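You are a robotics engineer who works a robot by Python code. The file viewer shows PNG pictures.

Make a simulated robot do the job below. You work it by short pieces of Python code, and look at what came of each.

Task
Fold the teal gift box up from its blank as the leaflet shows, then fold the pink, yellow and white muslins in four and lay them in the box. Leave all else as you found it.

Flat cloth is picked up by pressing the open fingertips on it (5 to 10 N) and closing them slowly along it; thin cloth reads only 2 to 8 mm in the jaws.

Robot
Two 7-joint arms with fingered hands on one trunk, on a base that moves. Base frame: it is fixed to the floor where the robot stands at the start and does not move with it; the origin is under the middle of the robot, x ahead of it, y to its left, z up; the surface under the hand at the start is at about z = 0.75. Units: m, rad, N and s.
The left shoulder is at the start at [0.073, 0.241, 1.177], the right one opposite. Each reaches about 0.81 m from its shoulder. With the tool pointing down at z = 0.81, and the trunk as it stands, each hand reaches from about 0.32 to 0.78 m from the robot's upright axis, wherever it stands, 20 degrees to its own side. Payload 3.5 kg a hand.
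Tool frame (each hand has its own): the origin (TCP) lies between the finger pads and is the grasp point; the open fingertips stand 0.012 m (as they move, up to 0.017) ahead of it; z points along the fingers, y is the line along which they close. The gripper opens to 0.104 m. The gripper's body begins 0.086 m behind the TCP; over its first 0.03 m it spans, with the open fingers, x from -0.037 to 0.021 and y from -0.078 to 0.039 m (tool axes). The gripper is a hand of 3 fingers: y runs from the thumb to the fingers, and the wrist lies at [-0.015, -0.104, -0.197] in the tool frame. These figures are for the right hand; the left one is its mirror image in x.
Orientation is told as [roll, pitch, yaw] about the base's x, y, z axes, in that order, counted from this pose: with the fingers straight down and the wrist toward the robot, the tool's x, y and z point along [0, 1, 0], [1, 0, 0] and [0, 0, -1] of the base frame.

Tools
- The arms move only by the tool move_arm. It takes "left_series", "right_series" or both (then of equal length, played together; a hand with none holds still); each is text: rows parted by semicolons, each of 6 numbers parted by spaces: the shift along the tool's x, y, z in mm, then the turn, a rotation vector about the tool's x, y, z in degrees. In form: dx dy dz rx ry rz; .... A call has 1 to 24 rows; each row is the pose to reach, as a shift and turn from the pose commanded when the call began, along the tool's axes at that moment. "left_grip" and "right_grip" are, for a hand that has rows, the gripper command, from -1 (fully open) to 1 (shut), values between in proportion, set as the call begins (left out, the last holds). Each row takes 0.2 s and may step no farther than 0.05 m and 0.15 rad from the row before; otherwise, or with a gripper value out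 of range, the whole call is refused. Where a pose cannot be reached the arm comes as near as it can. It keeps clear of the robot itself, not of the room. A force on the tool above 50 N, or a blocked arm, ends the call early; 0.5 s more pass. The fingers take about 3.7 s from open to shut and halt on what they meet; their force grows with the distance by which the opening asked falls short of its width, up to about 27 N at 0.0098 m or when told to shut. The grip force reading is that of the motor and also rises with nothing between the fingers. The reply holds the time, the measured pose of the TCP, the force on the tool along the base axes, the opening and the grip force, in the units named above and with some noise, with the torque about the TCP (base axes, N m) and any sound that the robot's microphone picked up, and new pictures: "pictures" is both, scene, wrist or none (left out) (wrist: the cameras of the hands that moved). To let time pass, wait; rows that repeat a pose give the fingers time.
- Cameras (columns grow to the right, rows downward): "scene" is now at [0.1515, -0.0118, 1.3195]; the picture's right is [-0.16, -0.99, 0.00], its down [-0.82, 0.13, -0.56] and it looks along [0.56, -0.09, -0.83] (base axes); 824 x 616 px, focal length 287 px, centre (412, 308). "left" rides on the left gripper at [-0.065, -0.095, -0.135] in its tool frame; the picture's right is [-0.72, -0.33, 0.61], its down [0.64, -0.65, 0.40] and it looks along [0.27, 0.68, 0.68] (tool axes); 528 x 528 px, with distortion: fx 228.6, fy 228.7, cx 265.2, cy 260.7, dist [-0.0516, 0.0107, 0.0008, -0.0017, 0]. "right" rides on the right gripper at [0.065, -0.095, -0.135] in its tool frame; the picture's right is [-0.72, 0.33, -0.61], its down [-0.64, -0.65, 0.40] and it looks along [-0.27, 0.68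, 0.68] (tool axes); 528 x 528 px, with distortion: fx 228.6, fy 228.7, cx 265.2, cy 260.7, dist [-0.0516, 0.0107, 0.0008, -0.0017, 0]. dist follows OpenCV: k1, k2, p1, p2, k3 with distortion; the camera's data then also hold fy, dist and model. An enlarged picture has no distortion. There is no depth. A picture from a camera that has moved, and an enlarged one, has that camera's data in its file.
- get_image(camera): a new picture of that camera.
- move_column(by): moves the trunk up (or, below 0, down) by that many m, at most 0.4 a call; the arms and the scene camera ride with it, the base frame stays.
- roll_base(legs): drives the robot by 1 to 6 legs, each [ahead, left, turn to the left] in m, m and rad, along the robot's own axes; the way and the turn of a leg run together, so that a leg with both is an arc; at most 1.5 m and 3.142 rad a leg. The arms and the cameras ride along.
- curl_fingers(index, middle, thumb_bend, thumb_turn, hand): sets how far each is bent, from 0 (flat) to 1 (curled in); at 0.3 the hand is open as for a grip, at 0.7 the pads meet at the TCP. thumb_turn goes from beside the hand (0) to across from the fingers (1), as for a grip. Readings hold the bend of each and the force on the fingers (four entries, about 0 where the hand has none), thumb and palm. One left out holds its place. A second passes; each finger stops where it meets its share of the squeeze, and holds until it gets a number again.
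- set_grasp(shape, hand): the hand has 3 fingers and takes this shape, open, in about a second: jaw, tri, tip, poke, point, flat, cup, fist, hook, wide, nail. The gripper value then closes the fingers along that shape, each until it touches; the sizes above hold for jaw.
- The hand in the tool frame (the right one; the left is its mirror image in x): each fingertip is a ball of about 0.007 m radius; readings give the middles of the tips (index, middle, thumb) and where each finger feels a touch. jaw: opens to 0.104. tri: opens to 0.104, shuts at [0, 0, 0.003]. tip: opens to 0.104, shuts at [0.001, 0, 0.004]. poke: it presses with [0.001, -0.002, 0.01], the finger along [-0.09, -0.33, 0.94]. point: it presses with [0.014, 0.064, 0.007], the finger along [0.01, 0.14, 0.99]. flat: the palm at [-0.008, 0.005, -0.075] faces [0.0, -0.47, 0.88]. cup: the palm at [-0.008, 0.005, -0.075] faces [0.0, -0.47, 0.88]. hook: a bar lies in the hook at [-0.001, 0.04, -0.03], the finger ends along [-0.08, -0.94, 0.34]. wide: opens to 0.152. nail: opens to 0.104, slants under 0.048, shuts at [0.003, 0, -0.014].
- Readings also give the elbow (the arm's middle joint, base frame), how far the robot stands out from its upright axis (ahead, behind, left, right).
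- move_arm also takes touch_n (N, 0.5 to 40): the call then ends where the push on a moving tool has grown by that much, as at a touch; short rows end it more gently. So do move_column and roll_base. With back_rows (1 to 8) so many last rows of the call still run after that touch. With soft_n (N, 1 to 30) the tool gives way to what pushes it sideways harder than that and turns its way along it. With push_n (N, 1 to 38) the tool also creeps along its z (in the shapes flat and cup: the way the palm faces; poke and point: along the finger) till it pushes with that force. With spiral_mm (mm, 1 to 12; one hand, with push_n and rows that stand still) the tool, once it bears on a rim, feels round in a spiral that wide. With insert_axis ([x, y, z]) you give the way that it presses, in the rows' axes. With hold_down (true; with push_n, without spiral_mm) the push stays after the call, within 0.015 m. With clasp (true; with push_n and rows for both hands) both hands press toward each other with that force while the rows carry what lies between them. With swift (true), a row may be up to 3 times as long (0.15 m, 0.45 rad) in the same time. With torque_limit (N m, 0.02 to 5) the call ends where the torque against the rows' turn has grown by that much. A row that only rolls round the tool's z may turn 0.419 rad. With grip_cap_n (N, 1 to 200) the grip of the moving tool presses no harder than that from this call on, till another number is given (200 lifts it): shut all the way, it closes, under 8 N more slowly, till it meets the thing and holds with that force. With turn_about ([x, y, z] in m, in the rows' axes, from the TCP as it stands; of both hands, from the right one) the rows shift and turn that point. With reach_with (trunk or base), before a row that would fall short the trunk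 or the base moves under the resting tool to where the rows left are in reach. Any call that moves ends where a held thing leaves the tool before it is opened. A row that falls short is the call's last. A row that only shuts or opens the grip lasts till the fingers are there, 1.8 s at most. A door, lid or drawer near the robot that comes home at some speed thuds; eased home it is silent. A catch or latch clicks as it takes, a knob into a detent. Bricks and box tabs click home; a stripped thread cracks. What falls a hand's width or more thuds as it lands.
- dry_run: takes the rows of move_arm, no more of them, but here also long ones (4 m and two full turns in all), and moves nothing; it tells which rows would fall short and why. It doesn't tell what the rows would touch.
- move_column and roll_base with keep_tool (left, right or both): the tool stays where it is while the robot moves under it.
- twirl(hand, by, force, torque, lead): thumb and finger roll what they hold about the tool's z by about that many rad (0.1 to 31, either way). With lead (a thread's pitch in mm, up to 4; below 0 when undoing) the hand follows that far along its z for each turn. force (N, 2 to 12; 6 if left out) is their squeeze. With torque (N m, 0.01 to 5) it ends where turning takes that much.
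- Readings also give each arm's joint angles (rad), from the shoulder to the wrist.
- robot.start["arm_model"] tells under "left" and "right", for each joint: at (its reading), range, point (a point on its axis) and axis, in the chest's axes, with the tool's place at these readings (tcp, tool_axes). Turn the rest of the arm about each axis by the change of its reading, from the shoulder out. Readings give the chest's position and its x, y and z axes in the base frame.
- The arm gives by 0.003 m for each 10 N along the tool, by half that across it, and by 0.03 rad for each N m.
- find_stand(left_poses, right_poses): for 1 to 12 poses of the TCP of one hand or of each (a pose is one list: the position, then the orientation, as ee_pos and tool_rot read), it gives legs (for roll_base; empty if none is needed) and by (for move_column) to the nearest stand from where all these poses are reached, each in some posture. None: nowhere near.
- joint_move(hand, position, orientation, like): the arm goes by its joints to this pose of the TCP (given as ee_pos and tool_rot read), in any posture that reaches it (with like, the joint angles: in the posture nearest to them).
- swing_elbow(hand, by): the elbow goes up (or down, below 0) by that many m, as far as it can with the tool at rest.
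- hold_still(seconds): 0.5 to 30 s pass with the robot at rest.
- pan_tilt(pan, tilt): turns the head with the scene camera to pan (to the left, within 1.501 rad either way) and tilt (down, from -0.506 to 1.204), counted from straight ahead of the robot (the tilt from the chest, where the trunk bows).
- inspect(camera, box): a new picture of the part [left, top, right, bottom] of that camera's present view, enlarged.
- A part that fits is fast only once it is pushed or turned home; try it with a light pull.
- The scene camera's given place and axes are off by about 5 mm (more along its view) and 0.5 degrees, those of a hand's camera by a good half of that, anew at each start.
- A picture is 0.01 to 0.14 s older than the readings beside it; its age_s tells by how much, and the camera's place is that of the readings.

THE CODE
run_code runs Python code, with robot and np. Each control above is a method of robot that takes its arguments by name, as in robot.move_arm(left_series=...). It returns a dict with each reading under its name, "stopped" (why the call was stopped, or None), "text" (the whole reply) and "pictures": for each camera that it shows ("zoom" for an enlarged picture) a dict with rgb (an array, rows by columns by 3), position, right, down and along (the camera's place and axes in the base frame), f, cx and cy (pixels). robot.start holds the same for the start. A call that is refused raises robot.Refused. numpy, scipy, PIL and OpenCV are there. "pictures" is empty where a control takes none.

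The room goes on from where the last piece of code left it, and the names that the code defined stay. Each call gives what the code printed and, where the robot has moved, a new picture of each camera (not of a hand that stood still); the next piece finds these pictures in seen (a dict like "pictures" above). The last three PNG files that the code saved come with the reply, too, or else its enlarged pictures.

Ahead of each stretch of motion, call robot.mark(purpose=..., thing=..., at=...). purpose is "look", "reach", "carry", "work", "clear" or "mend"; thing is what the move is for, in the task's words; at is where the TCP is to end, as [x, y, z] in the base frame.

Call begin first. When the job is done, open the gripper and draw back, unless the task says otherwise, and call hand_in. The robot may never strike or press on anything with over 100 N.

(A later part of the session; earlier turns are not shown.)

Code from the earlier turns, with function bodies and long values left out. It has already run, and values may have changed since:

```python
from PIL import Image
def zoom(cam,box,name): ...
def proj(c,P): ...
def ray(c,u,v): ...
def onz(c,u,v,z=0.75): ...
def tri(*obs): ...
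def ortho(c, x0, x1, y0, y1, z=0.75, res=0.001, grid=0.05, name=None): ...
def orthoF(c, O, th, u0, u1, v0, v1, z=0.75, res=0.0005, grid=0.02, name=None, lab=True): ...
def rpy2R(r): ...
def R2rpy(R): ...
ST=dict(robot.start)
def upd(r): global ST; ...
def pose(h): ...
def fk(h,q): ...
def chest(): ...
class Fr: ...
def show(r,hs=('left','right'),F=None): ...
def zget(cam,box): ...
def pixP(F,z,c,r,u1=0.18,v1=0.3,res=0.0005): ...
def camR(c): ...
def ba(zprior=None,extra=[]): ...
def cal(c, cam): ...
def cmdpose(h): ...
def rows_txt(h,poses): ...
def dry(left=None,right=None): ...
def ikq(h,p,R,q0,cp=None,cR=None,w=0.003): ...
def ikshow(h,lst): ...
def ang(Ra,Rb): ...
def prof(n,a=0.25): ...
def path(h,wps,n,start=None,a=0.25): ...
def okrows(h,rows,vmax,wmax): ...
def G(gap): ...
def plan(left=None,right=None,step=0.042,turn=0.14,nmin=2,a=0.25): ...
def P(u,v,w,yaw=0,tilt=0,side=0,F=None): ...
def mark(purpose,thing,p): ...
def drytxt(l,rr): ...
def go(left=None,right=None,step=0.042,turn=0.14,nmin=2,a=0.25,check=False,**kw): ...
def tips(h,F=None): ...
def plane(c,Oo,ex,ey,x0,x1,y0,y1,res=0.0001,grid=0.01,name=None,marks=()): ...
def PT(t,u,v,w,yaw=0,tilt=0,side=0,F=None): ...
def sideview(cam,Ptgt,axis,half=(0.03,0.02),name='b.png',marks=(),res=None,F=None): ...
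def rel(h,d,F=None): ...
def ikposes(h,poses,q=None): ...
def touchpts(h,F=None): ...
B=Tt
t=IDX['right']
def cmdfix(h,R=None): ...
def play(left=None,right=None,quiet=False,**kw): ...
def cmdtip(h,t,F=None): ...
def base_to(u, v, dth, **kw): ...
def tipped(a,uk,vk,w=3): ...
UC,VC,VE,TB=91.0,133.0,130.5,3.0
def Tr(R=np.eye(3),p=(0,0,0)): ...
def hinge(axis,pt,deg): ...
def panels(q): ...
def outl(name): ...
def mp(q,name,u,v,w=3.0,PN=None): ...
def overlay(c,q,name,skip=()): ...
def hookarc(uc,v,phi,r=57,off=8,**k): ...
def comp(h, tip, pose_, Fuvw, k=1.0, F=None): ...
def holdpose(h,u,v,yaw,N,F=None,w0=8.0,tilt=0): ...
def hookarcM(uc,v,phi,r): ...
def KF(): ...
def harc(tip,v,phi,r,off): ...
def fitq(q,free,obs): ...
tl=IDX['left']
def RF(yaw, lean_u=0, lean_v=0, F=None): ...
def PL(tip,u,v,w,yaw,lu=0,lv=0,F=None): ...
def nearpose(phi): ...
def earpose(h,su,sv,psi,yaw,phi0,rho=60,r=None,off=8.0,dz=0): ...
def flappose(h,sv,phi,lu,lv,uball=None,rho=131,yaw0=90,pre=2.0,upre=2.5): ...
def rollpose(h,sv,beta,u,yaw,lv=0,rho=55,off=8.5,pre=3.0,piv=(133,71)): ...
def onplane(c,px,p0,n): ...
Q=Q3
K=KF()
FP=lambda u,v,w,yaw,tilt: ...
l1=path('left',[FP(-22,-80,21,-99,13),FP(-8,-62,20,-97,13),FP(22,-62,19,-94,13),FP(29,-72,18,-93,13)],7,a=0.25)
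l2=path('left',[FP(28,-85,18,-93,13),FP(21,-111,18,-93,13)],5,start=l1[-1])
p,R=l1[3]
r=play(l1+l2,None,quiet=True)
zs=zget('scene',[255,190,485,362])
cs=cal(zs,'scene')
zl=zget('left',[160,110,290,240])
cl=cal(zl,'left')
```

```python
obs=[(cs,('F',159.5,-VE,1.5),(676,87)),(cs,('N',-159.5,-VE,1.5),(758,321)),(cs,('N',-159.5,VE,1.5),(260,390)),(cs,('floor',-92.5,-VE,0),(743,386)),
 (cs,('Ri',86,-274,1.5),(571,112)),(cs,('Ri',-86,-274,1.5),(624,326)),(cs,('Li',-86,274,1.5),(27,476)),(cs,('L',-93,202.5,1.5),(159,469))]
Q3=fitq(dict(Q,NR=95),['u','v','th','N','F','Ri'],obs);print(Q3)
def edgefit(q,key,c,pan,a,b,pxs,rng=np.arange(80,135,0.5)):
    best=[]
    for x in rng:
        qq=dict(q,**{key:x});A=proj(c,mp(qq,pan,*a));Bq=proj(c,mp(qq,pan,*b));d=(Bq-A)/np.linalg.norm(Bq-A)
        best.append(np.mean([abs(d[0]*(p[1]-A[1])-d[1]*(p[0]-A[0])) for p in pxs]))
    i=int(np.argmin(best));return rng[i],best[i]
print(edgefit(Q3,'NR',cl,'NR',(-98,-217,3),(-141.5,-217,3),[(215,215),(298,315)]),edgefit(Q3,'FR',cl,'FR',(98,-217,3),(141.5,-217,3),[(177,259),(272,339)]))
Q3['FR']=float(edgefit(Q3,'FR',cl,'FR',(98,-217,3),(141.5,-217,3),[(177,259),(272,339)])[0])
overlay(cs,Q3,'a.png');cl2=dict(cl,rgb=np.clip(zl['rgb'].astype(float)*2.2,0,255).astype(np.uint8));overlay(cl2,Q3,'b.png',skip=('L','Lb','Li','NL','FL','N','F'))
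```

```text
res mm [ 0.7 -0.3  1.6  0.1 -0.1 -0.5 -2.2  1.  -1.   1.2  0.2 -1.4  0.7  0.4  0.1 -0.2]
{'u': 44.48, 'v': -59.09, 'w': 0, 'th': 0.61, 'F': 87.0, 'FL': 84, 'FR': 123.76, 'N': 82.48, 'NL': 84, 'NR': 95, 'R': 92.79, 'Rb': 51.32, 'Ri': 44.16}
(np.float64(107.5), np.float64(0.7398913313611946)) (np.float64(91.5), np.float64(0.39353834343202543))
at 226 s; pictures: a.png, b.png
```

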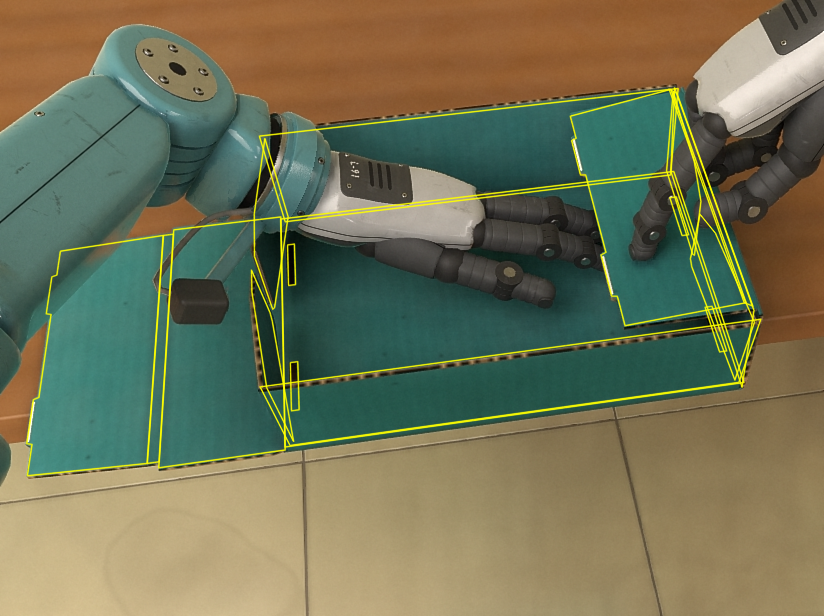

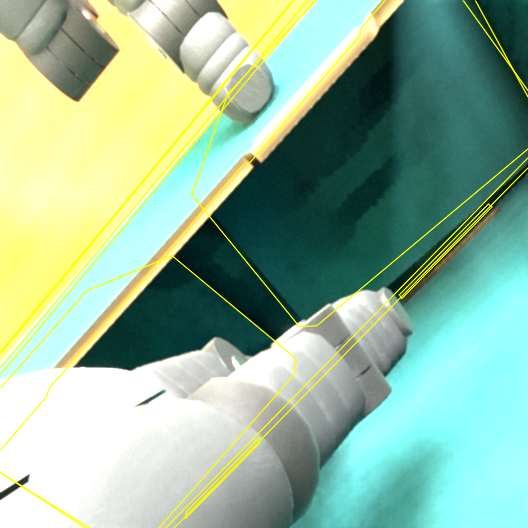

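```python
Q=dict(Q3,NR=95);K=KF();cmdfix('left',pose('left')[1])
fm=np.array(ST['left_fingertips'][1]);print(fm,tips('left',K),tips('right',K)[0])
l1=path('left',[FP(16,-64,26,-87,7),FP(11,-43,52,-82,2),FP(8,-46,82,-79,0),FP(8,-66,88,-78,0),FP(8,-75,78,-78,0),FP(8,-76,72,-78,0)],11,a=0.2)
tx=drytxt(l1,None);print(okrows('left',l1,0.05,0.15),tx.split('\n')[0])
for p,R in l1: print(np.round(K.inv(p+R@fm)*1000),np.round(K.inv(p+R@np.array([-0.065,-0.095,-0.135]))*1000))
chk=[FP(4,-100,30,-78,0),FP(2,-122,20,-78,0)]
print(drytxt(l1+path('left',chk,5,start=l1[-1]),None).split('\n')[0])
```

```text
[ 0.011   0.1062 -0.0197] [[  0.9795 -65.4693  22.207 ]
 [ 24.0484 -76.5337  18.972 ]
 [-28.651  -23.6315  34.9949]] [-41.2753 -77.7691  73.9   ]
True every row is in reach
[ 23. -75.  19.] [-58. 144.  90.]
[ 20. -70.  22.] [-64. 145. 101.]
[ 16. -64.  26.] [-72. 146. 117.]
[ 13. -53.  35.] [-81. 150. 133.]
[ 11. -44.  46.] [-89. 152. 150.]
[ 11. -43.  59.] [-95. 147. 169.]
[  9. -45.  76.] [-101.  141.  189.]
[  7. -50.  85.] [-107.  133.  200.]
[  8. -67.  88.] [-108.  114.  203.]
[  8. -75.  77.] [-108.  106.  192.]
[  8. -76.  72.] [-108.  105.  187.]
every row is in reach
at 226 s; pictures: scene
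```

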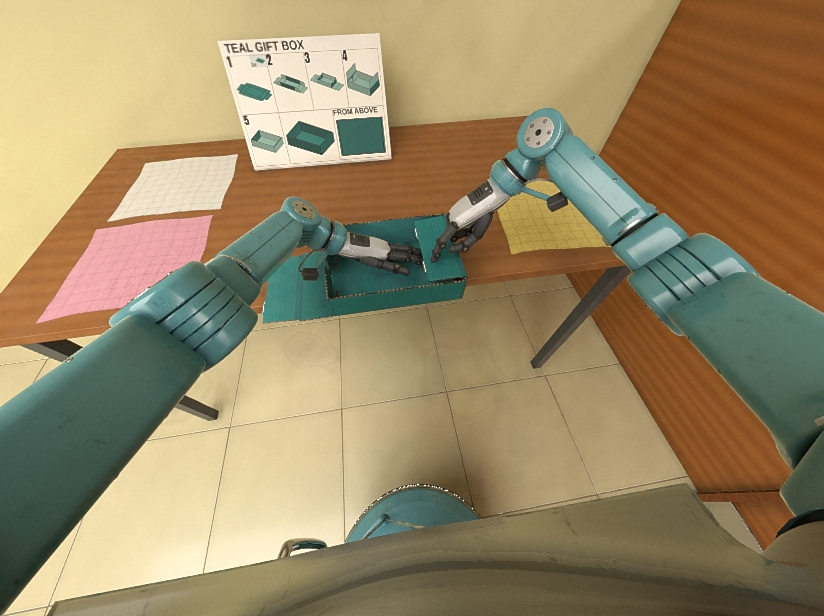

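```python
l1=path('left',[FP(16,-64,26,-87,7),FP(11,-43,52,-82,2),FP(8,-46,82,-79,0),FP(8,-66,88,-78,0),FP(8,-75,78,-78,0),FP(8,-76,70.5,-78,0)],11,a=0.2)
assert 'every row is in reach' in drytxt(l1,None)
mark('reach','teal gift box: right inner wall',l1[-1])
r=play(l1,None,quiet=True);show(r,F=K);print(tips('left',K),tips('right',K)[0])
zoom('scene',[340,190,500,320],'a.png');
```

```text
t 228.7 stopped: None
  left uvw [-24.4  25.7  51.7] yaw/tilt/side [-78.    0.1   0.1] F(uvw) [0.4 0.6 1.2] gap 0.0961 gf 0.0 ff [0.0, 1.5, 0.0, 0.0, 0.1, 0.0] elb [0.179, 0.354, 1.018]
  right uvw [ -25.3 -141.9   72.1] yaw/tilt/side [91.3 -0.1  0.1] F(uvw) [0.8 0.4 1.6] gap 0.0961 gf 0.1 ff [0.9, 0.0, 0.1, 0.1, 0.0, 0.0] elb [-0.079, -0.255, 0.973]
  > left_touch: [-, [0.0108, 0.1068, -0.014], -]
  > right_touch: [[0.0144, 0.0621, 0.0063], -, -]
  > left joints allow a turn about the tool's z of: [0.698, -2.618]
[[-16.2175 -70.4716  77.2677]
 [  8.3556 -75.9018  71.6343]
 [-52.5861 -38.9894  99.133 ]] [-40.2207 -80.192   72.203 ]
at 229 s; pictures: scene, right, left, a.png
```

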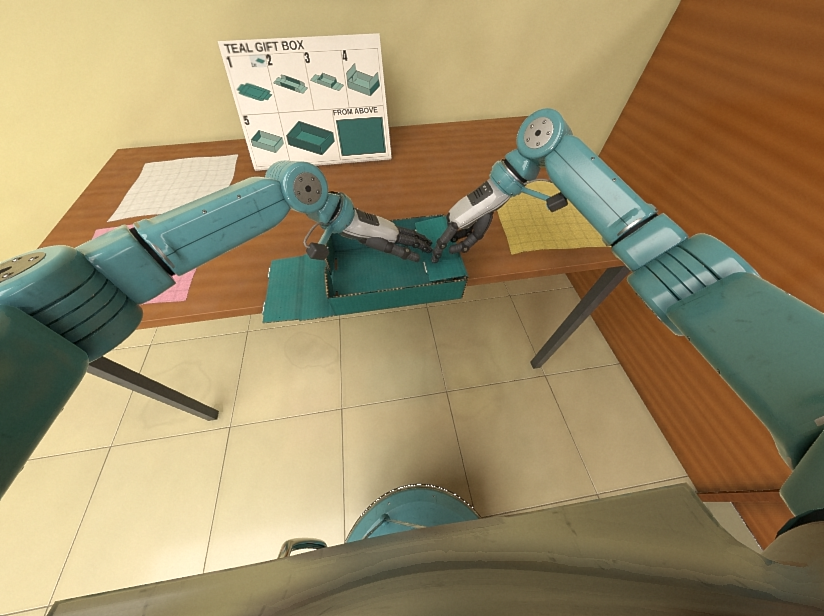

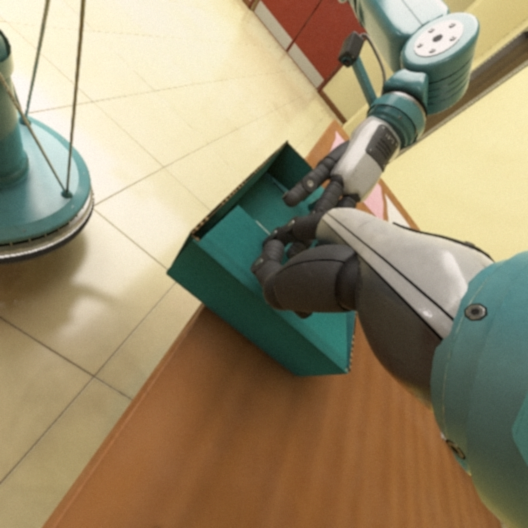

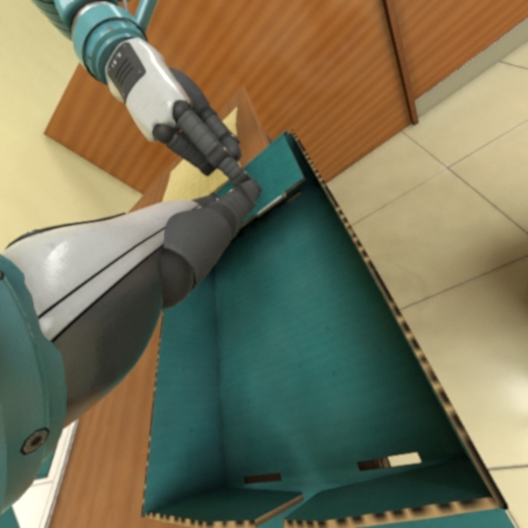

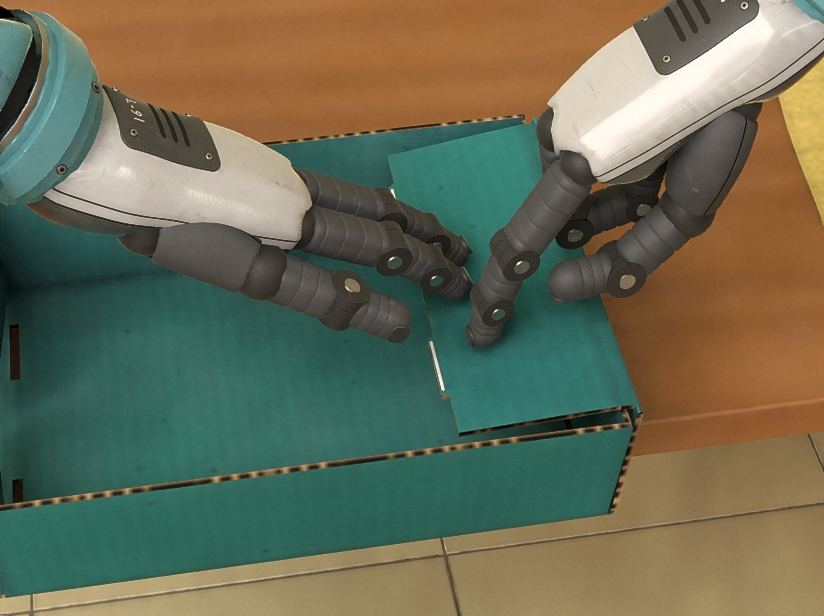

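```python
RP=lambda u,v,w,yaw=90,tilt=6:PT(t,u,v,w,yaw,tilt,F=K)
rr=path('right',[RP(-38,-88,86,91,0),RP(-24,-132,93,90,3),RP(-8,-153,76,90,6),RP(0,-150,58),RP(2,-141,55)],9,a=0.22)
tx=drytxt(None,rr);print(okrows('right',rr,0.05,0.15),tx.split('\n')[0]);assert 'every row is in reach' in tx
print([tuple(np.round(K.inv(p+R@t)*1000)) for p,R in rr])
mark('reach','teal gift box: right outer wall',rr[-1])
r=play(None,rr,quiet=True);show(r,F=K);print(tips('left',K)[1],tips('right',K)[0])
zs=zoom('scene',[340,190,500,320],'a.png');cs=cal(zs,'scene')
overlay(cs,dict(Q,R=90,Ri=47),'a.png',skip=('L','Lb','Li','NL','FL','NR','FR'))
```

```text
True every row is in reach
[(np.float64(-40.0), np.float64(-81.0), np.float64(78.0)), (np.float64(-37.0), np.float64(-90.0), np.float64(87.0)), (np.float64(-33.0), np.float64(-106.0), np.float64(90.0)), (np.float64(-27.0), np.float64(-124.0), np.float64(92.0)), (np.float64(-21.0), np.float64(-139.0), np.float64(92.0)), (np.float64(-11.0), np.float64(-152.0), np.float64(81.0)), (np.float64(-4.0), np.float64(-152.0), np.float64(67.0)), (np.float64(1.0), np.float64(-148.0), np.float64(56.0)), (np.float64(2.0), np.float64(-141.0), np.float64(55.0))]
t 231.6 stopped: None
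  left uvw [-24.6  25.4  51.9] yaw/tilt/side [-78.    0.4   0.1] F(uvw) [0.2 0.4 1.8] gap 0.0961 gf 0.1 ff [0.1, 2.4, 0.0, 0.0, 0.0, 0.0] elb [0.179, 0.355, 1.018]
  right uvw [  15.2 -205.3   49.4] yaw/tilt/side [90.1  5.7  0.1] F(uvw) [0.7 0.4 0.2] gap 0.0 gf 0.1 ff [0.0, 0.0, 0.0, 0.0, 0.0, 0.1] elb [-0.048, -0.239, 1.006]
  > left_touch: [-, [0.0114, 0.1075, -0.0137], -]
  > right joints allow a turn about the tool's z of: [3.491, 0.0]
[  7.6287 -76.198   71.5639] [   1.4859 -143.0855   55.1692]
at 232 s; pictures: scene, right, a.png
```

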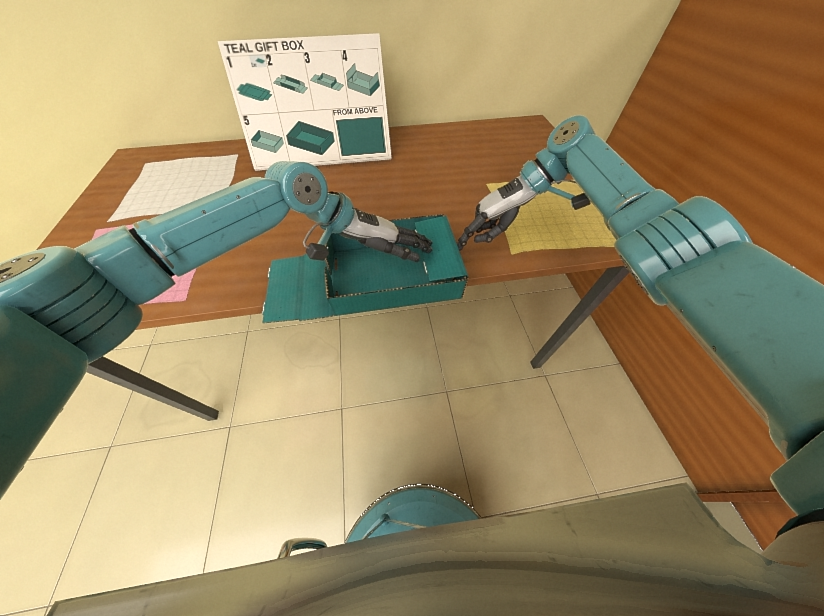

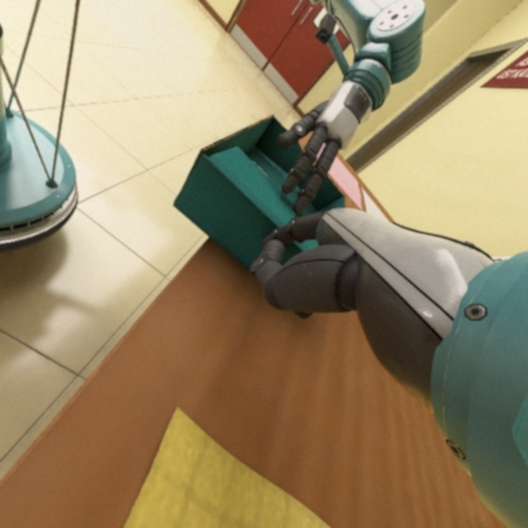

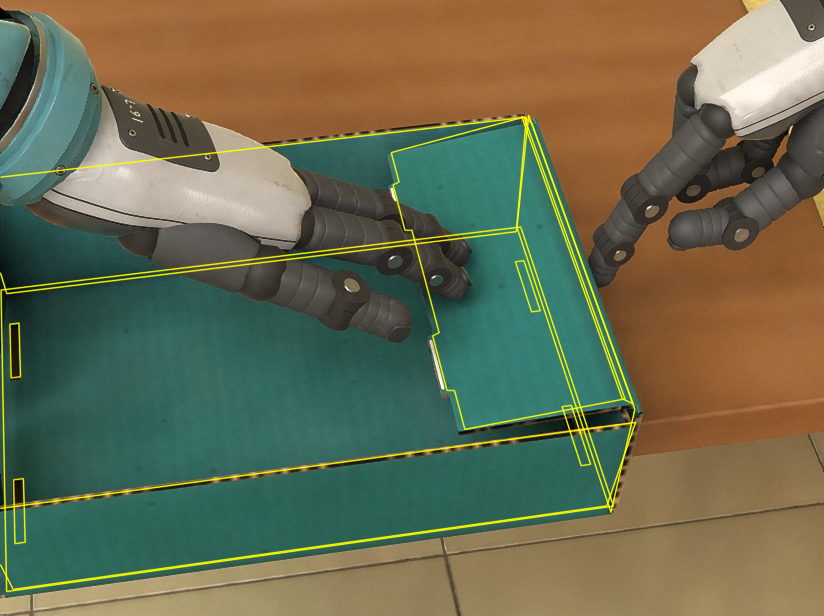

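```python
def inwall(sv,beta,rho=51,pre=2.5):
    b=np.radians(beta);c2=np.array([133-6.5*np.sin(b/2),71+6.5*np.cos(b/2)])
    x=c2+rho*np.array([-np.sin(b),np.cos(b)])+(8.3-pre)*np.array([np.cos(b),np.sin(b)])
    return sv*x[0],x[1]
bs=102+(168-102)*np.array(prof(10))
l1=[FP(8-4*(b-102)/66,*inwall(-1,b),-78,0) for b in bs]
rr=path('right',[RP(2,-137.5,55)],3);rr=rr+[rr[-1]]*7
tx=drytxt(l1,rr);print(okrows('left',l1,0.05,0.15),tx.split('\n')[0]);assert 'every row is in reach' in tx
mark('work','teal gift box: right inner wall',l1[-1])
r=play(l1,rr,quiet=True);show(r,F=K);print(tips('left',K)[1],tips('right',K)[0],inwall(-1,168,pre=0))
zs=zoom('scene',[385,200,485,310],'a.png');cs=cal(zs,'scene')
zoom('left',[180,70,360,250],'b.png');
```

```text
True every row is in reach
t 234.1 stopped: None
  left uvw [-27.3  -5.3   4.6] yaw/tilt/side [-77.4   0.9   0.2] F(uvw) [-0.1  9.6  4.5] gap 0.0961 gf 0.1 ff [0.1, 10.1, 0.0, 0.0, 0.1, 0.0] elb [0.165, 0.326, 0.992]
  right uvw [  14.7 -203.6   50.6] yaw/tilt/side [90.1  5.8  0. ] F(uvw) [ 1.3 -6.9  1.5] gap 0.0961 gf 0.1 ff [6.5, 0.0, 0.1, 0.0, 0.0, 0.1] elb [-0.0481, -0.239, 1.005]
  > left_touch: [-, [0.0059, 0.111, -0.014], -]
  > right_touch: [[0.0101, 0.0658, 0.0014], -, -]
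  > left joints allow a turn about the tool's z of: [0.524, -2.269]
  > right joints allow a turn about the tool's z of: [3.491, 0.0]
[   5.9455 -103.1475   22.1791] [   1.7065 -144.9807   54.5288] (np.float64(-107.81348636230992), np.float64(23.51957440760306))
at 234 s; pictures: scene, right, left, a.png, b.png
```

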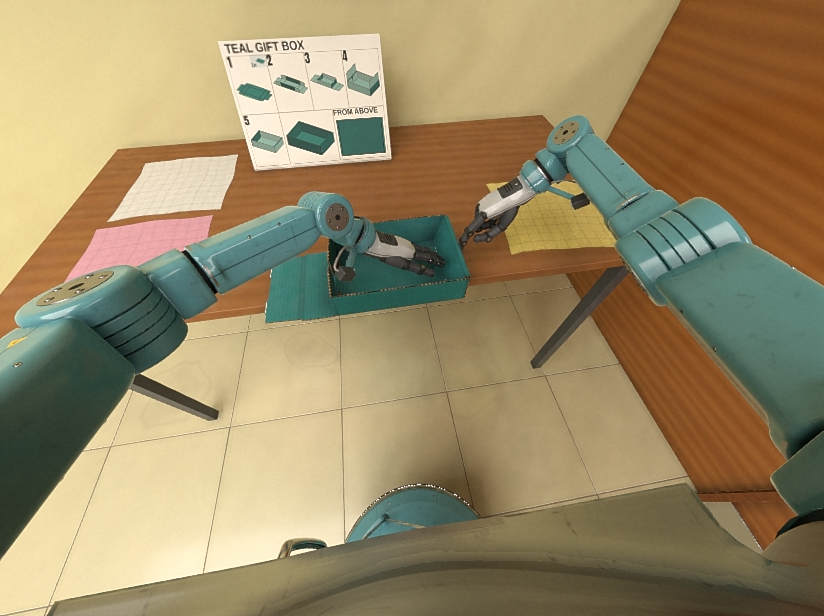

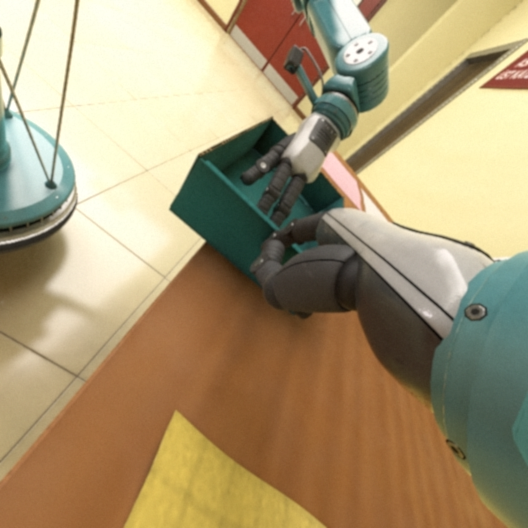

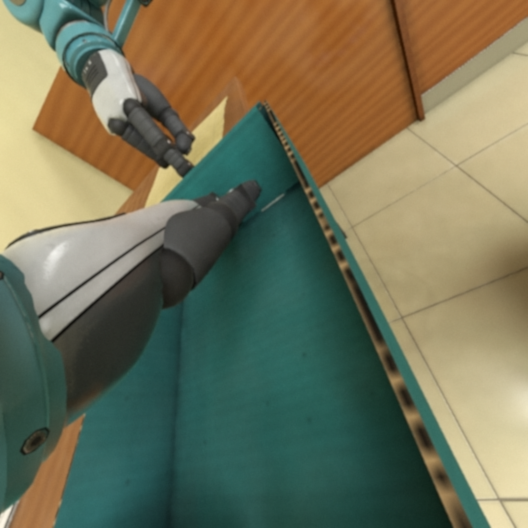

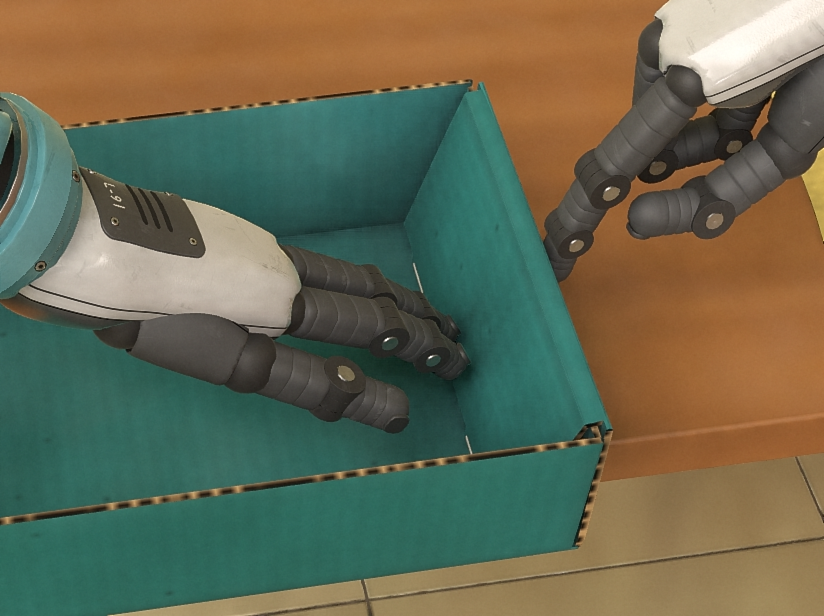

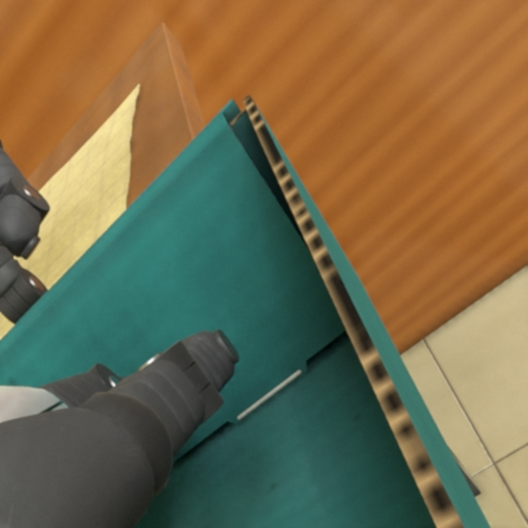

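```python
zs=zget('scene',[385,200,485,310]);cs=cal(zs,'scene');zl=zget('left',[180,70,360,250]);cl=cal(zl,'left')
obs=[(cs,('F',159.5,-VE,1.5),(470,82)),(cs,('N',-159.5,-VE,1.5),(603,440)),(cs,('floor',-92.5,-VE,0),(577,546)),(cl,('N',-159.5,-VE,1.5),(249,99)),
 (cs,('Ri',86,-274,0),(404,222)),(cs,('Ri',64,-277,0),(413,262)),(cl,('Ri',-64,-277,0),(301,372)),(cl,('Ri',-33,-277,0),(237,421)),(cs,('R',93,-202.5,1.5),(483,85)),(cs,('R',-93,-202.5,1.5),(611,432)),(cl,('R',-93,-202.5,1.5),(232,102))]
Q3=fitq(dict(Q,R=90,Rb=80,Ri=80,NR=90,FR=90),['u','v','th','N','F','R','Rb','Ri'],obs);print(Q3)
K3=Fr(B.p(Q3['u']/1000,Q3['v']/1000)[:2],B.th+np.radians(Q3['th']),0.7503)
print([np.round(K3.inv(mp(Q3,n,0,-b,1.5))*1000,1) for n,b in(('R',202.5),('Rb',209),('Ri',274),('Ri',277))])
overlay(cs,Q3,'a.png',skip=('L','Lb','Li','NL','FL','NR','FR'));overlay(cl,Q3,'b.png',skip=('L','Lb','Li','NL','FL','NR','FR'))
zoom('scene',[450,265,475,295],'c.png');
```

```text
res mm [ 1.3 -0.5 -0.3 -0.7 -2.9  1.4 -2.3 -3.4  0.1  0.2 -0.5  0.3  1.  -1.2 -1.   0.1 -1.1 -2.5 -1.1 -2.  -1.5 -3.3]
{'u': 44.14, 'v': -63.15, 'w': 0, 'th': 0.5, 'F': 87.71, 'FL': 84, 'FR': 90, 'N': 85.21, 'NL': 84, 'NR': 90, 'R': 89.72, 'Rb': 158.06, 'Ri': -0.56}
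[array([   0. , -133.3,   71. ]), array([  -0. , -130.9,   65. ]), array([  -0. , -105.7,    5.1]), array([  -0. , -104.6,    2.3])]
at 234 s; pictures: a.png, b.png, c.png
```

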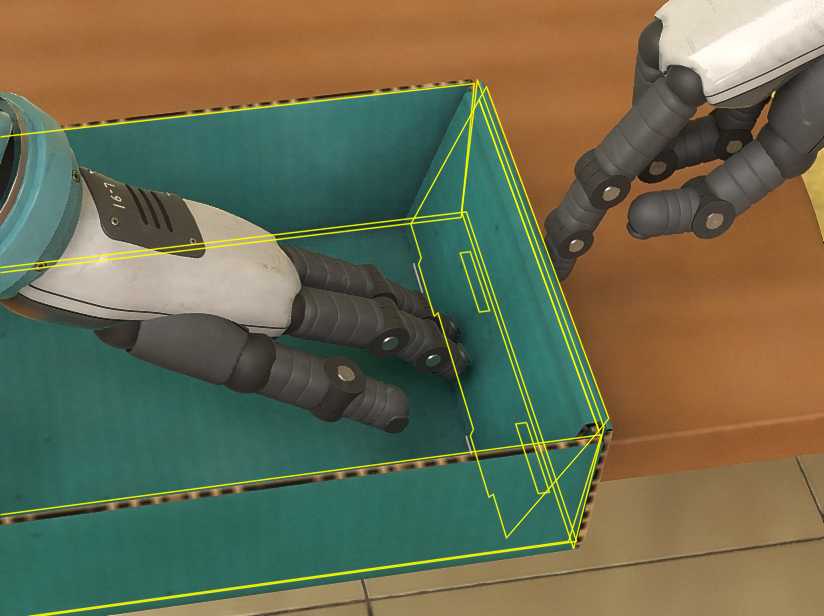

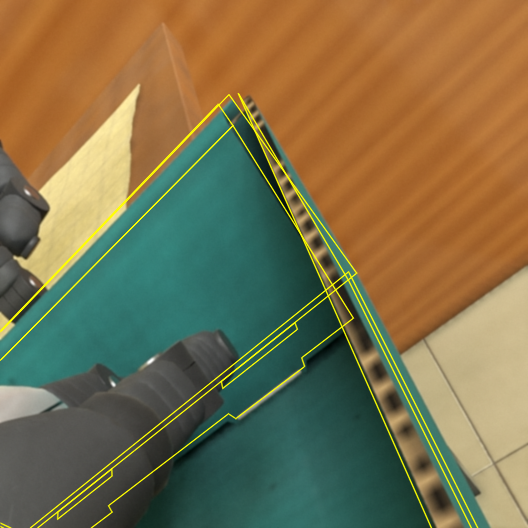

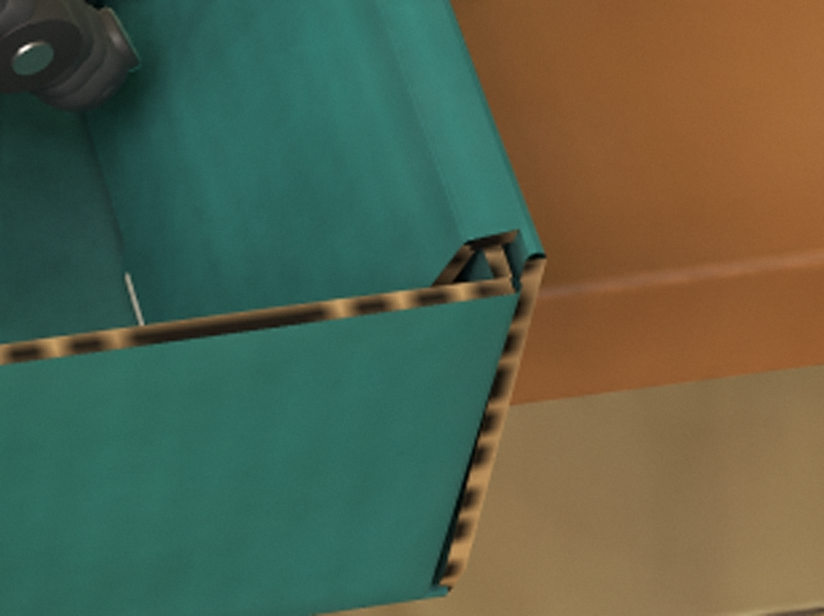

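```python
l1=path('left',[FP(3,-122,22,-78,0),FP(3,-133,21,-78,0)],7);l1+=[l1[-1]]*2
rr=path('right',[RP(2,-131,55)],7);rr+=[rr[-1]]*2
tx=drytxt(l1,rr);print(okrows('left',l1,0.05,0.15),tx.split('\n')[0]);assert 'every row is in reach' in tx
mark('work','teal gift box: right tabs into their slots',l1[-1])
r=play(l1,rr,quiet=True);show(r,F=K);print(tips('left',K)[1],tips('right',K)[0])
zs=zoom('scene',[385,200,485,310],'a.png');cs=cal(zs,'scene')
zoom('left',[180,70,360,250],'b.png');zoom('scene',[450,265,475,295],'c.png');
```

```text
True every row is in reach
t 236.6 stopped: None
  left uvw [-26.8 -23.6   0.8] yaw/tilt/side [-77.    0.6   0.2] F(uvw) [-1.6 18.4  3.2] gap 0.0961 gf 0.1 ff [0.1, 18.4, 0.0, 0.0, 0.0, 0.1] elb [0.159, 0.308, 0.991]
  right uvw [  14.7 -203.7   47.8] yaw/tilt/side [89.9  5.2  0.1] F(uvw) [  2.  -19.7  -0.6] gap 0.0961 gf 0.0 ff [19.5, 0.0, 0.0, 0.0, 0.0, 0.0] elb [-0.049, -0.239, 1.004]
  > left_mean force: [4.12, 16.69, 2.53]
  > left_touch: [-, [0.0067, 0.1103, -0.0132], -]
  > right_mean force: [-3.81, -18.04, -0.25]
  > right_touch: [[0.0097, 0.0652, 0.0056], -, -]
  > left joints allow a turn about the tool's z of: [0.349, -2.094]
  > right joints allow a turn about the tool's z of: [3.491, 0.0]
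[   6.9714 -120.858    18.5574] [   1.8113 -144.0699   50.8519]
at 237 s; pictures: scene, right, left, a.png, b.png, c.png
```

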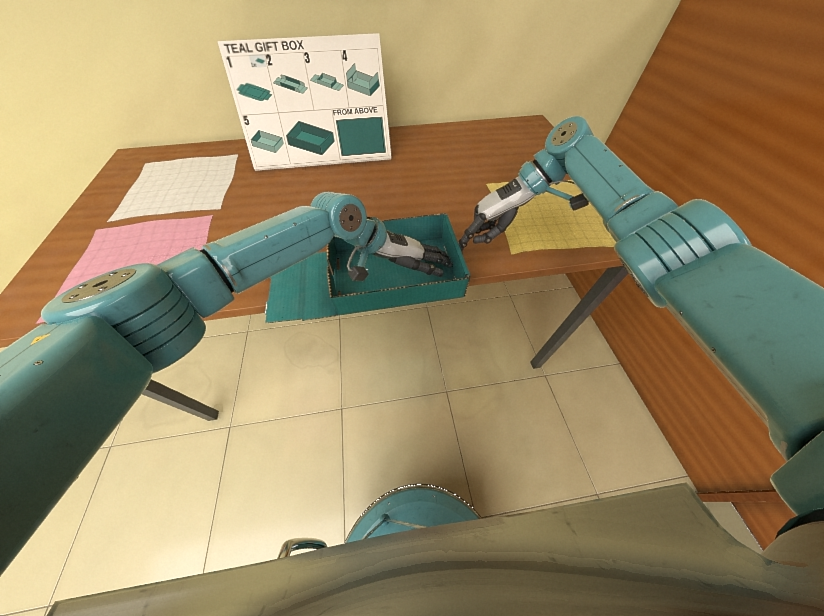

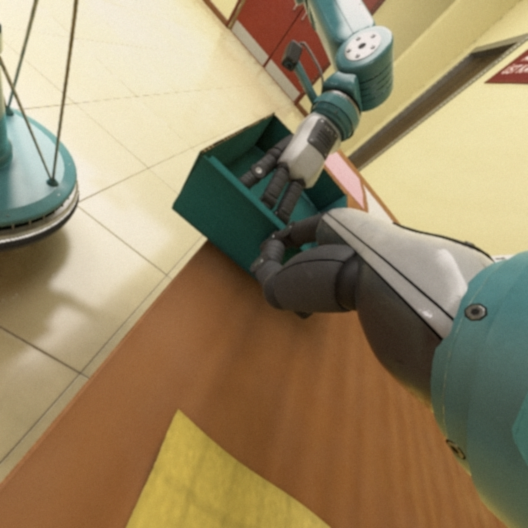

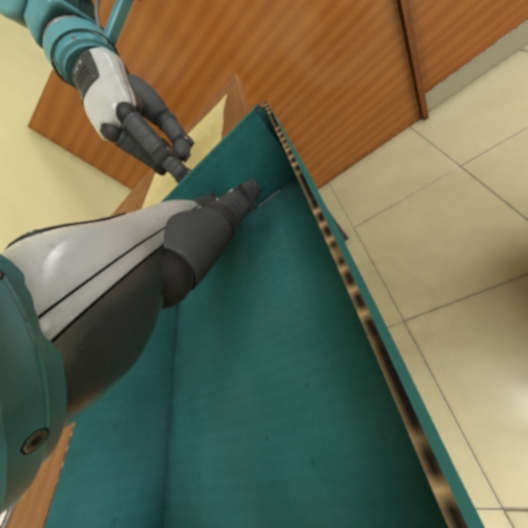

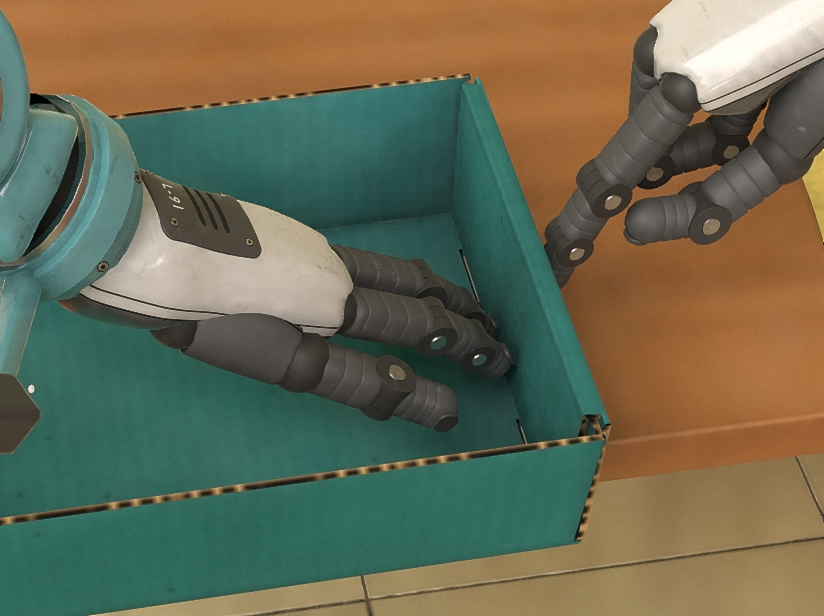

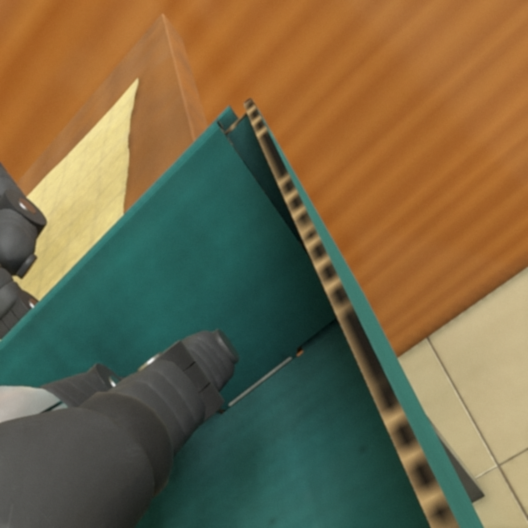

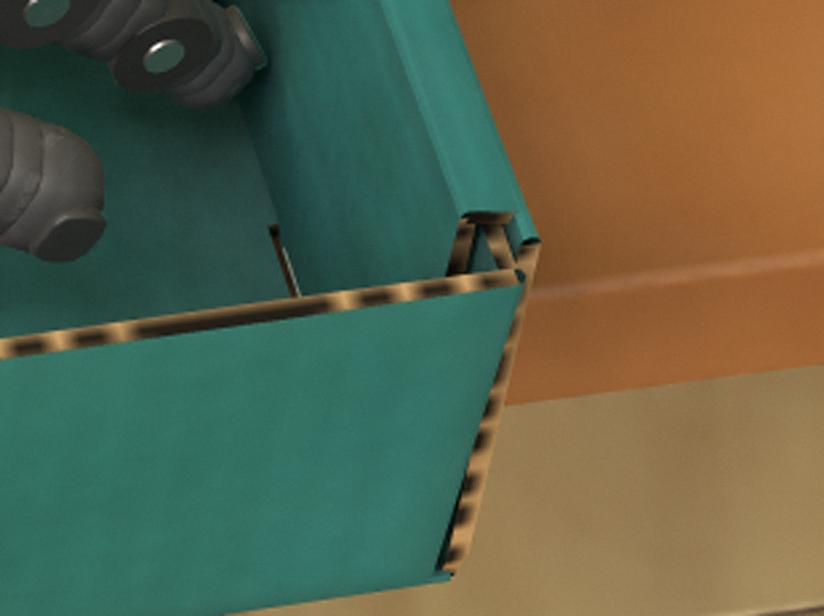

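```python
print([l for l in r['text'].split('\n') if not l.startswith(('left_','right_'))])
l1=path('left',[FP(3,-132,4,-78,0)],6)
tx=drytxt(l1,None);assert 'every row is in reach' in tx
r=play(l1,None,quiet=True);show(r,F=K);print(tips('left',K)[:2],tips('right',K)[0])
zoom('scene',[425,225,480,295],'a.png')
zoom('left',[230,150,310,230],'b.png');
```

```text
['time: 236.6', "left joints allow a turn about the tool's z of: [0.349, -2.094]", "right joints allow a turn about the tool's z of: [3.491, 0.0]", 'trunk travel left (down, up): [-0.195, 0.559]', 'robot x, y, heading: [-0.2873, 0.2031, -0.346]', 'stands out: [0.69, 0.24, 0.32, 0.42]', 'chest position: [-0.2107, 0.1746, 1.1013]', 'chest axes: [[0.9168, -0.3292, -0.2263], [0.338, 0.9412, 0.0002], [0.2129, -0.0767, 0.9741]]', 'head pan, tilt: [-0.162, 0.974]']
t 238.4 stopped: None
  left uvw [-26.  -21.2 -14.7] yaw/tilt/side [-76.7   1.9   0.3] F(uvw) [-2.9 25.4  6.3] gap 0.0961 gf 0.0 ff [0.0, 24.7, 0.0, 0.0, 0.1, 0.0] elb [0.156, 0.31, 0.98]
  right uvw [  14.9 -205.2   47.7] yaw/tilt/side [89.6  5.2  0.1] F(uvw) [  4.  -24.3  -1.3] gap 0.0961 gf 0.0 ff [24.1, 0.1, 0.0, 0.1, 0.0, 0.0] elb [-0.049, -0.24, 1.004]
  > left_touch: [-, [0.007, 0.1178, -0.0237], -]
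  > right_touch: [[0.0099, 0.0631, -0.0007], -, -]
  > left joints allow a turn about the tool's z of: [0.349, -2.094]
  > heard: click, click
[[ -15.8367 -116.3684   13.7872]
 [   9.6071 -124.4491   13.5541]] [   3.2796 -150.3005   51.3187]
at 238 s; pictures: scene, right, left, a.png, b.png
```

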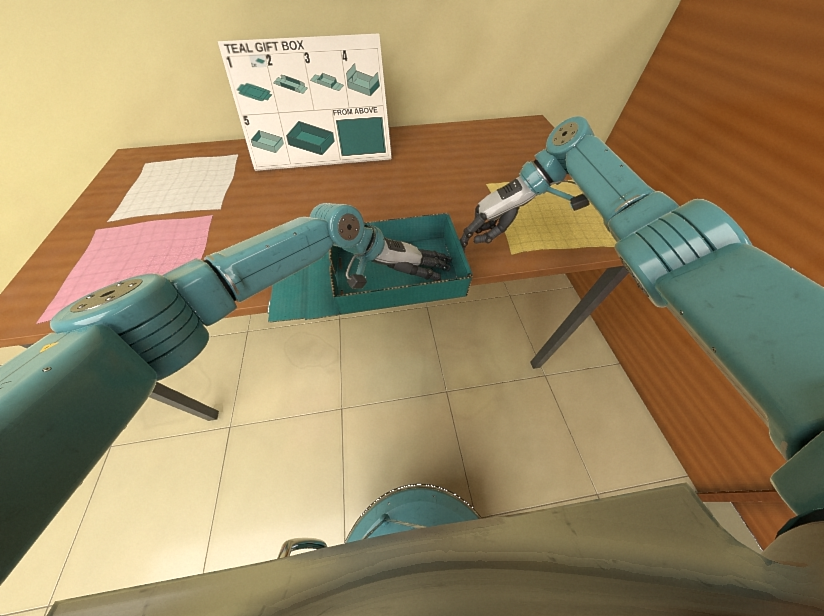

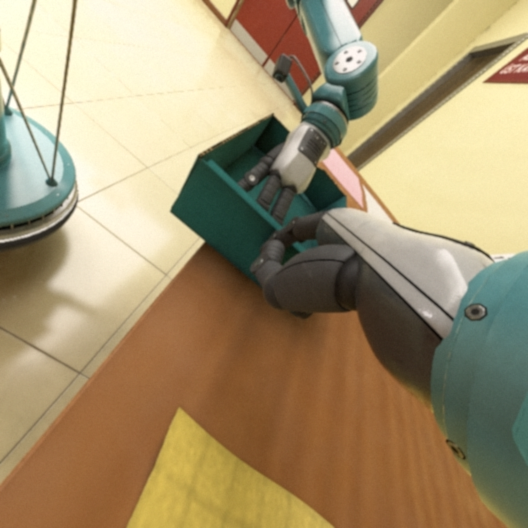

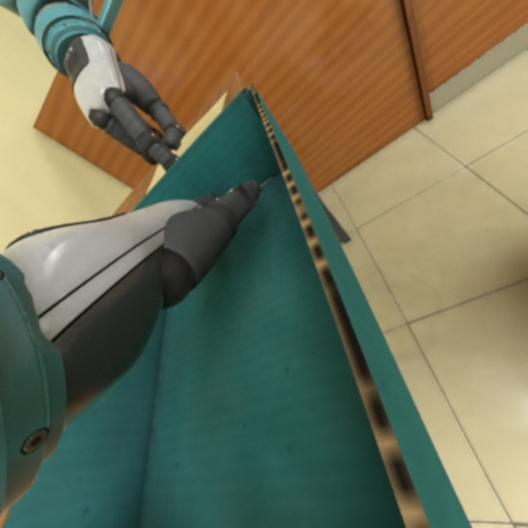

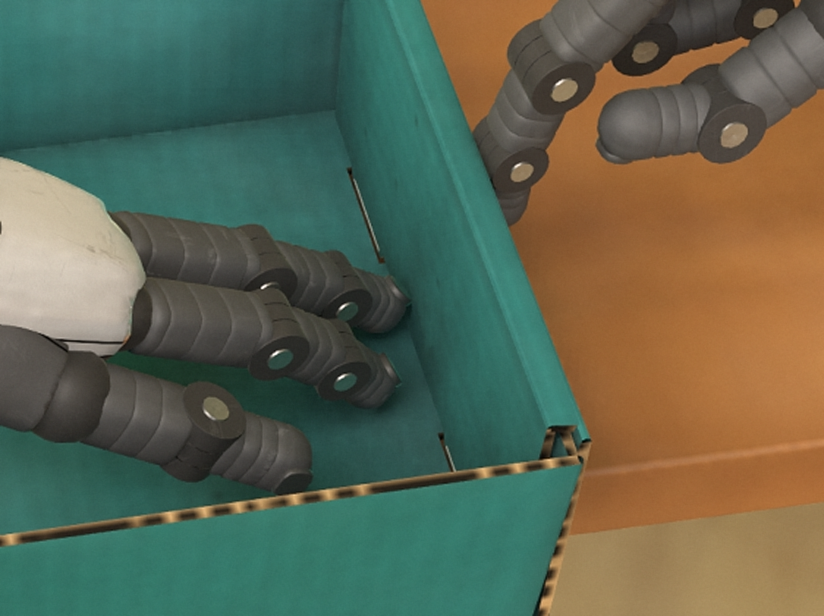

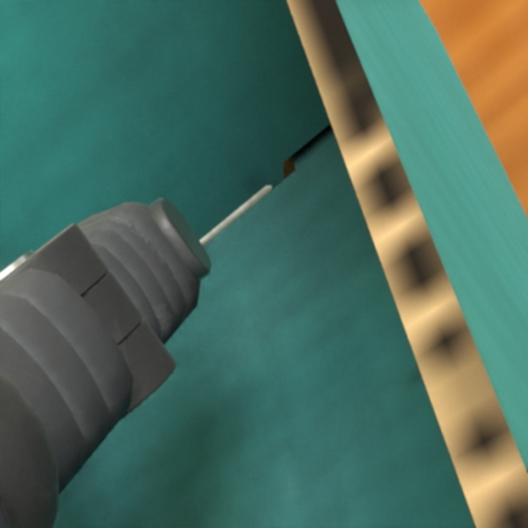

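```python
Hl=PL(tl,-138,258,42,-90,42,F=K)
l1=path('left',[FP(5,-114,19,-78,0)],5)
r1=path('right',[RP(2,-152,55)],5)
l2=path('left',[FP(2,-85,50,-79,0),FP(-15,-10,108,-82,0),PL(fm,-75,115,125,-87,18,F=K),PL(fm,-135,195,100,-90,34,F=K),Hl],15,start=l1[-1],a=0.22)
r2=path('right',[RP(3,-156,80,88,4),RP(5,-135,112,85,0),RP(7,-70,108,79,0),RP(8,-22,60,74,-3)],15,start=r1[-1],a=0.3)
L=l1+l2;Rr=r1+r2
tx=drytxt(L,Rr);print(okrows('left',L,0.05,0.15),okrows('right',Rr,0.05,0.15),tx.split('\n')[0])
for a,b in zip(L,Rr): print(np.round(K.inv(a[0]+a[1]@fm)*1000),np.round(K.inv(b[0]+b[1]@t)*1000),np.round(K.inv(b[0]+b[1]@np.array([0,-0.01,-0.02]))*1000))
```

```text
True True every row is in reach
[   3. -130.    6.] [   2. -134.   55.] [  16. -210.   67.]
[   4. -125.   10.] [   2. -139.   55.] [  16. -215.   67.]
[   4. -121.   13.] [   2. -144.   55.] [  16. -220.   67.]
[   5. -116.   17.] [   2. -149.   55.] [  16. -226.   67.]
[   5. -114.   19.] [   2. -152.   55.] [  15. -228.   67.]
[   5. -109.   25.] [   2. -153.   58.] [  15. -229.   71.]
[  4. -97.  38.] [   2. -155.   65.] [  15. -231.   78.]
[  1. -77.  58.] [   3. -156.   75.] [  14. -232.   90.]
[ -4. -51.  83.] [   4. -154.   89.] [  14. -230.  105.]
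[-10. -24. 103.] [   5. -144.  107.] [  13. -220.  125.]
[-22.   4. 111.] [   5. -132.  112.] [  12. -208.  132.]
[-36.  34. 118.] [   6. -116.  112.] [  10. -191.  132.]
[-52.  67. 122.] [  6. -96. 110.] [   9. -172.  130.]
[-67.  99. 125.] [  7. -77. 109.] [   7. -152.  129.]
[-84. 131. 124.] [  7. -61. 105.] [   5. -137.  126.]
[-108.  161.  117.] [  7. -47.  95.] [   4. -122.  116.]
[-130.  188.  105.] [  8. -36.  82.] [   3. -111.  105.]
[-137.  204.   92.] [  8. -29.  71.] [   2. -103.   94.]
[-135.  213.   79.] [  8. -24.  64.] [  1. -98.  87.]
[-133.  216.   73.] [  8. -22.  60.] [  1. -96.  84.]
at 238 s; pictures: scene
```

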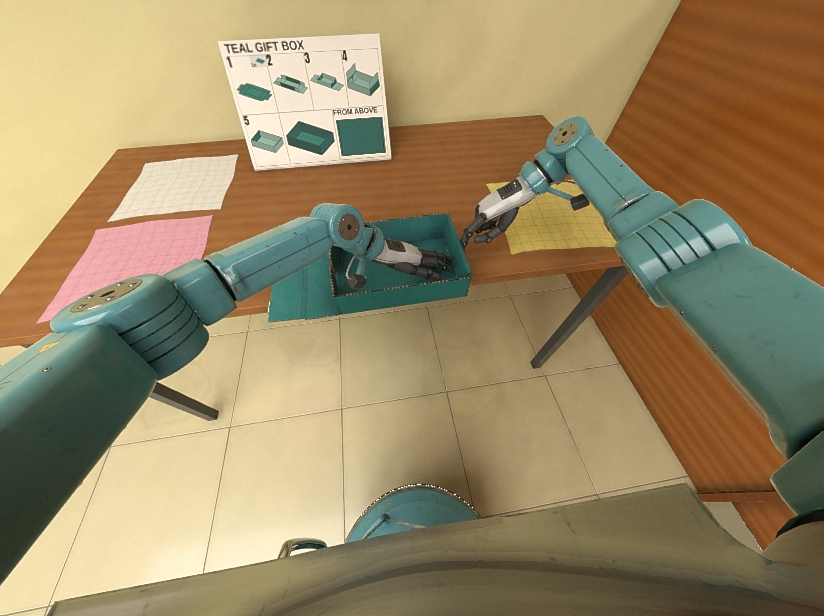

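```python
mark('clear','teal gift box: right end',L[4])
r=play(L[:5],Rr[:5],quiet=True);show(r,F=K)
mark('reach','teal gift box: left end flap',L[-1])
r=play(L[5:],Rr[5:],quiet=True);show(r,F=K)
r=upd(robot.set_grasp(shape='point',hand='left'))
zs=zoom('scene',[255,190,485,362],'a.png');cs=cal(zs,'scene')
zoom('scene',[425,210,480,295],'b.png');
```

```text
t 240.0 stopped: None
  left uvw [-27.3 -10.9  -1.4] yaw/tilt/side [-77.6   0.2   0.1] F(uvw) [ 1.6  2.8 -0.3] gap 0.0961 gf 0.0 ff [0.0, 4.9, 0.0, 0.0, 0.0, 0.0] elb [0.163, 0.317, 0.992]
  right uvw [  14.3 -216.8   49.9] yaw/tilt/side [90.3  5.6  0.1] F(uvw) [ 0.1 -2.9 -0.4] gap 0.0 gf 0.0 ff [3.0, 0.0, 0.1, 0.1, 0.0, 0.0] elb [-0.047, -0.24, 1.011]
  > left_touch: [-, [0.0085, 0.1135, -0.0213], -]
  > right_touch: [[0.0119, 0.0865, -0.0049], -, -]
  > left joints allow a turn about the tool's z of: [0.349, -2.269]
  > right joints allow a turn about the tool's z of: [3.491, 0.0]
t 243.7 stopped: None
  left uvw [-127.7  323.2   51.6] yaw/tilt/side [-89.9  -0.3  42.1] F(uvw) [-0.2  0.6 -2. ] gap 0.0961 gf 0.1 ff [0.0, 0.0, 0.2, 0.0, 0.0, 0.1] elb [0.034, 0.659, 1.067]
  right uvw [  3.  -87.7  63.5] yaw/tilt/side [74.2 -3.2  0.2] F(uvw) [ 0.8 -0.7  0.7] gap 0.0 gf 0.2 ff [0.0, 0.1, 0.0, 0.0, 0.1, 0.0] elb [-0.058, -0.23, 0.97]
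  > left joints allow a turn about the tool's z of: [3.665, -0.175]
  > right joints allow a turn about the tool's z of: [2.269, -0.524]
at 245 s; pictures: scene, right, left, a.png, b.png
```

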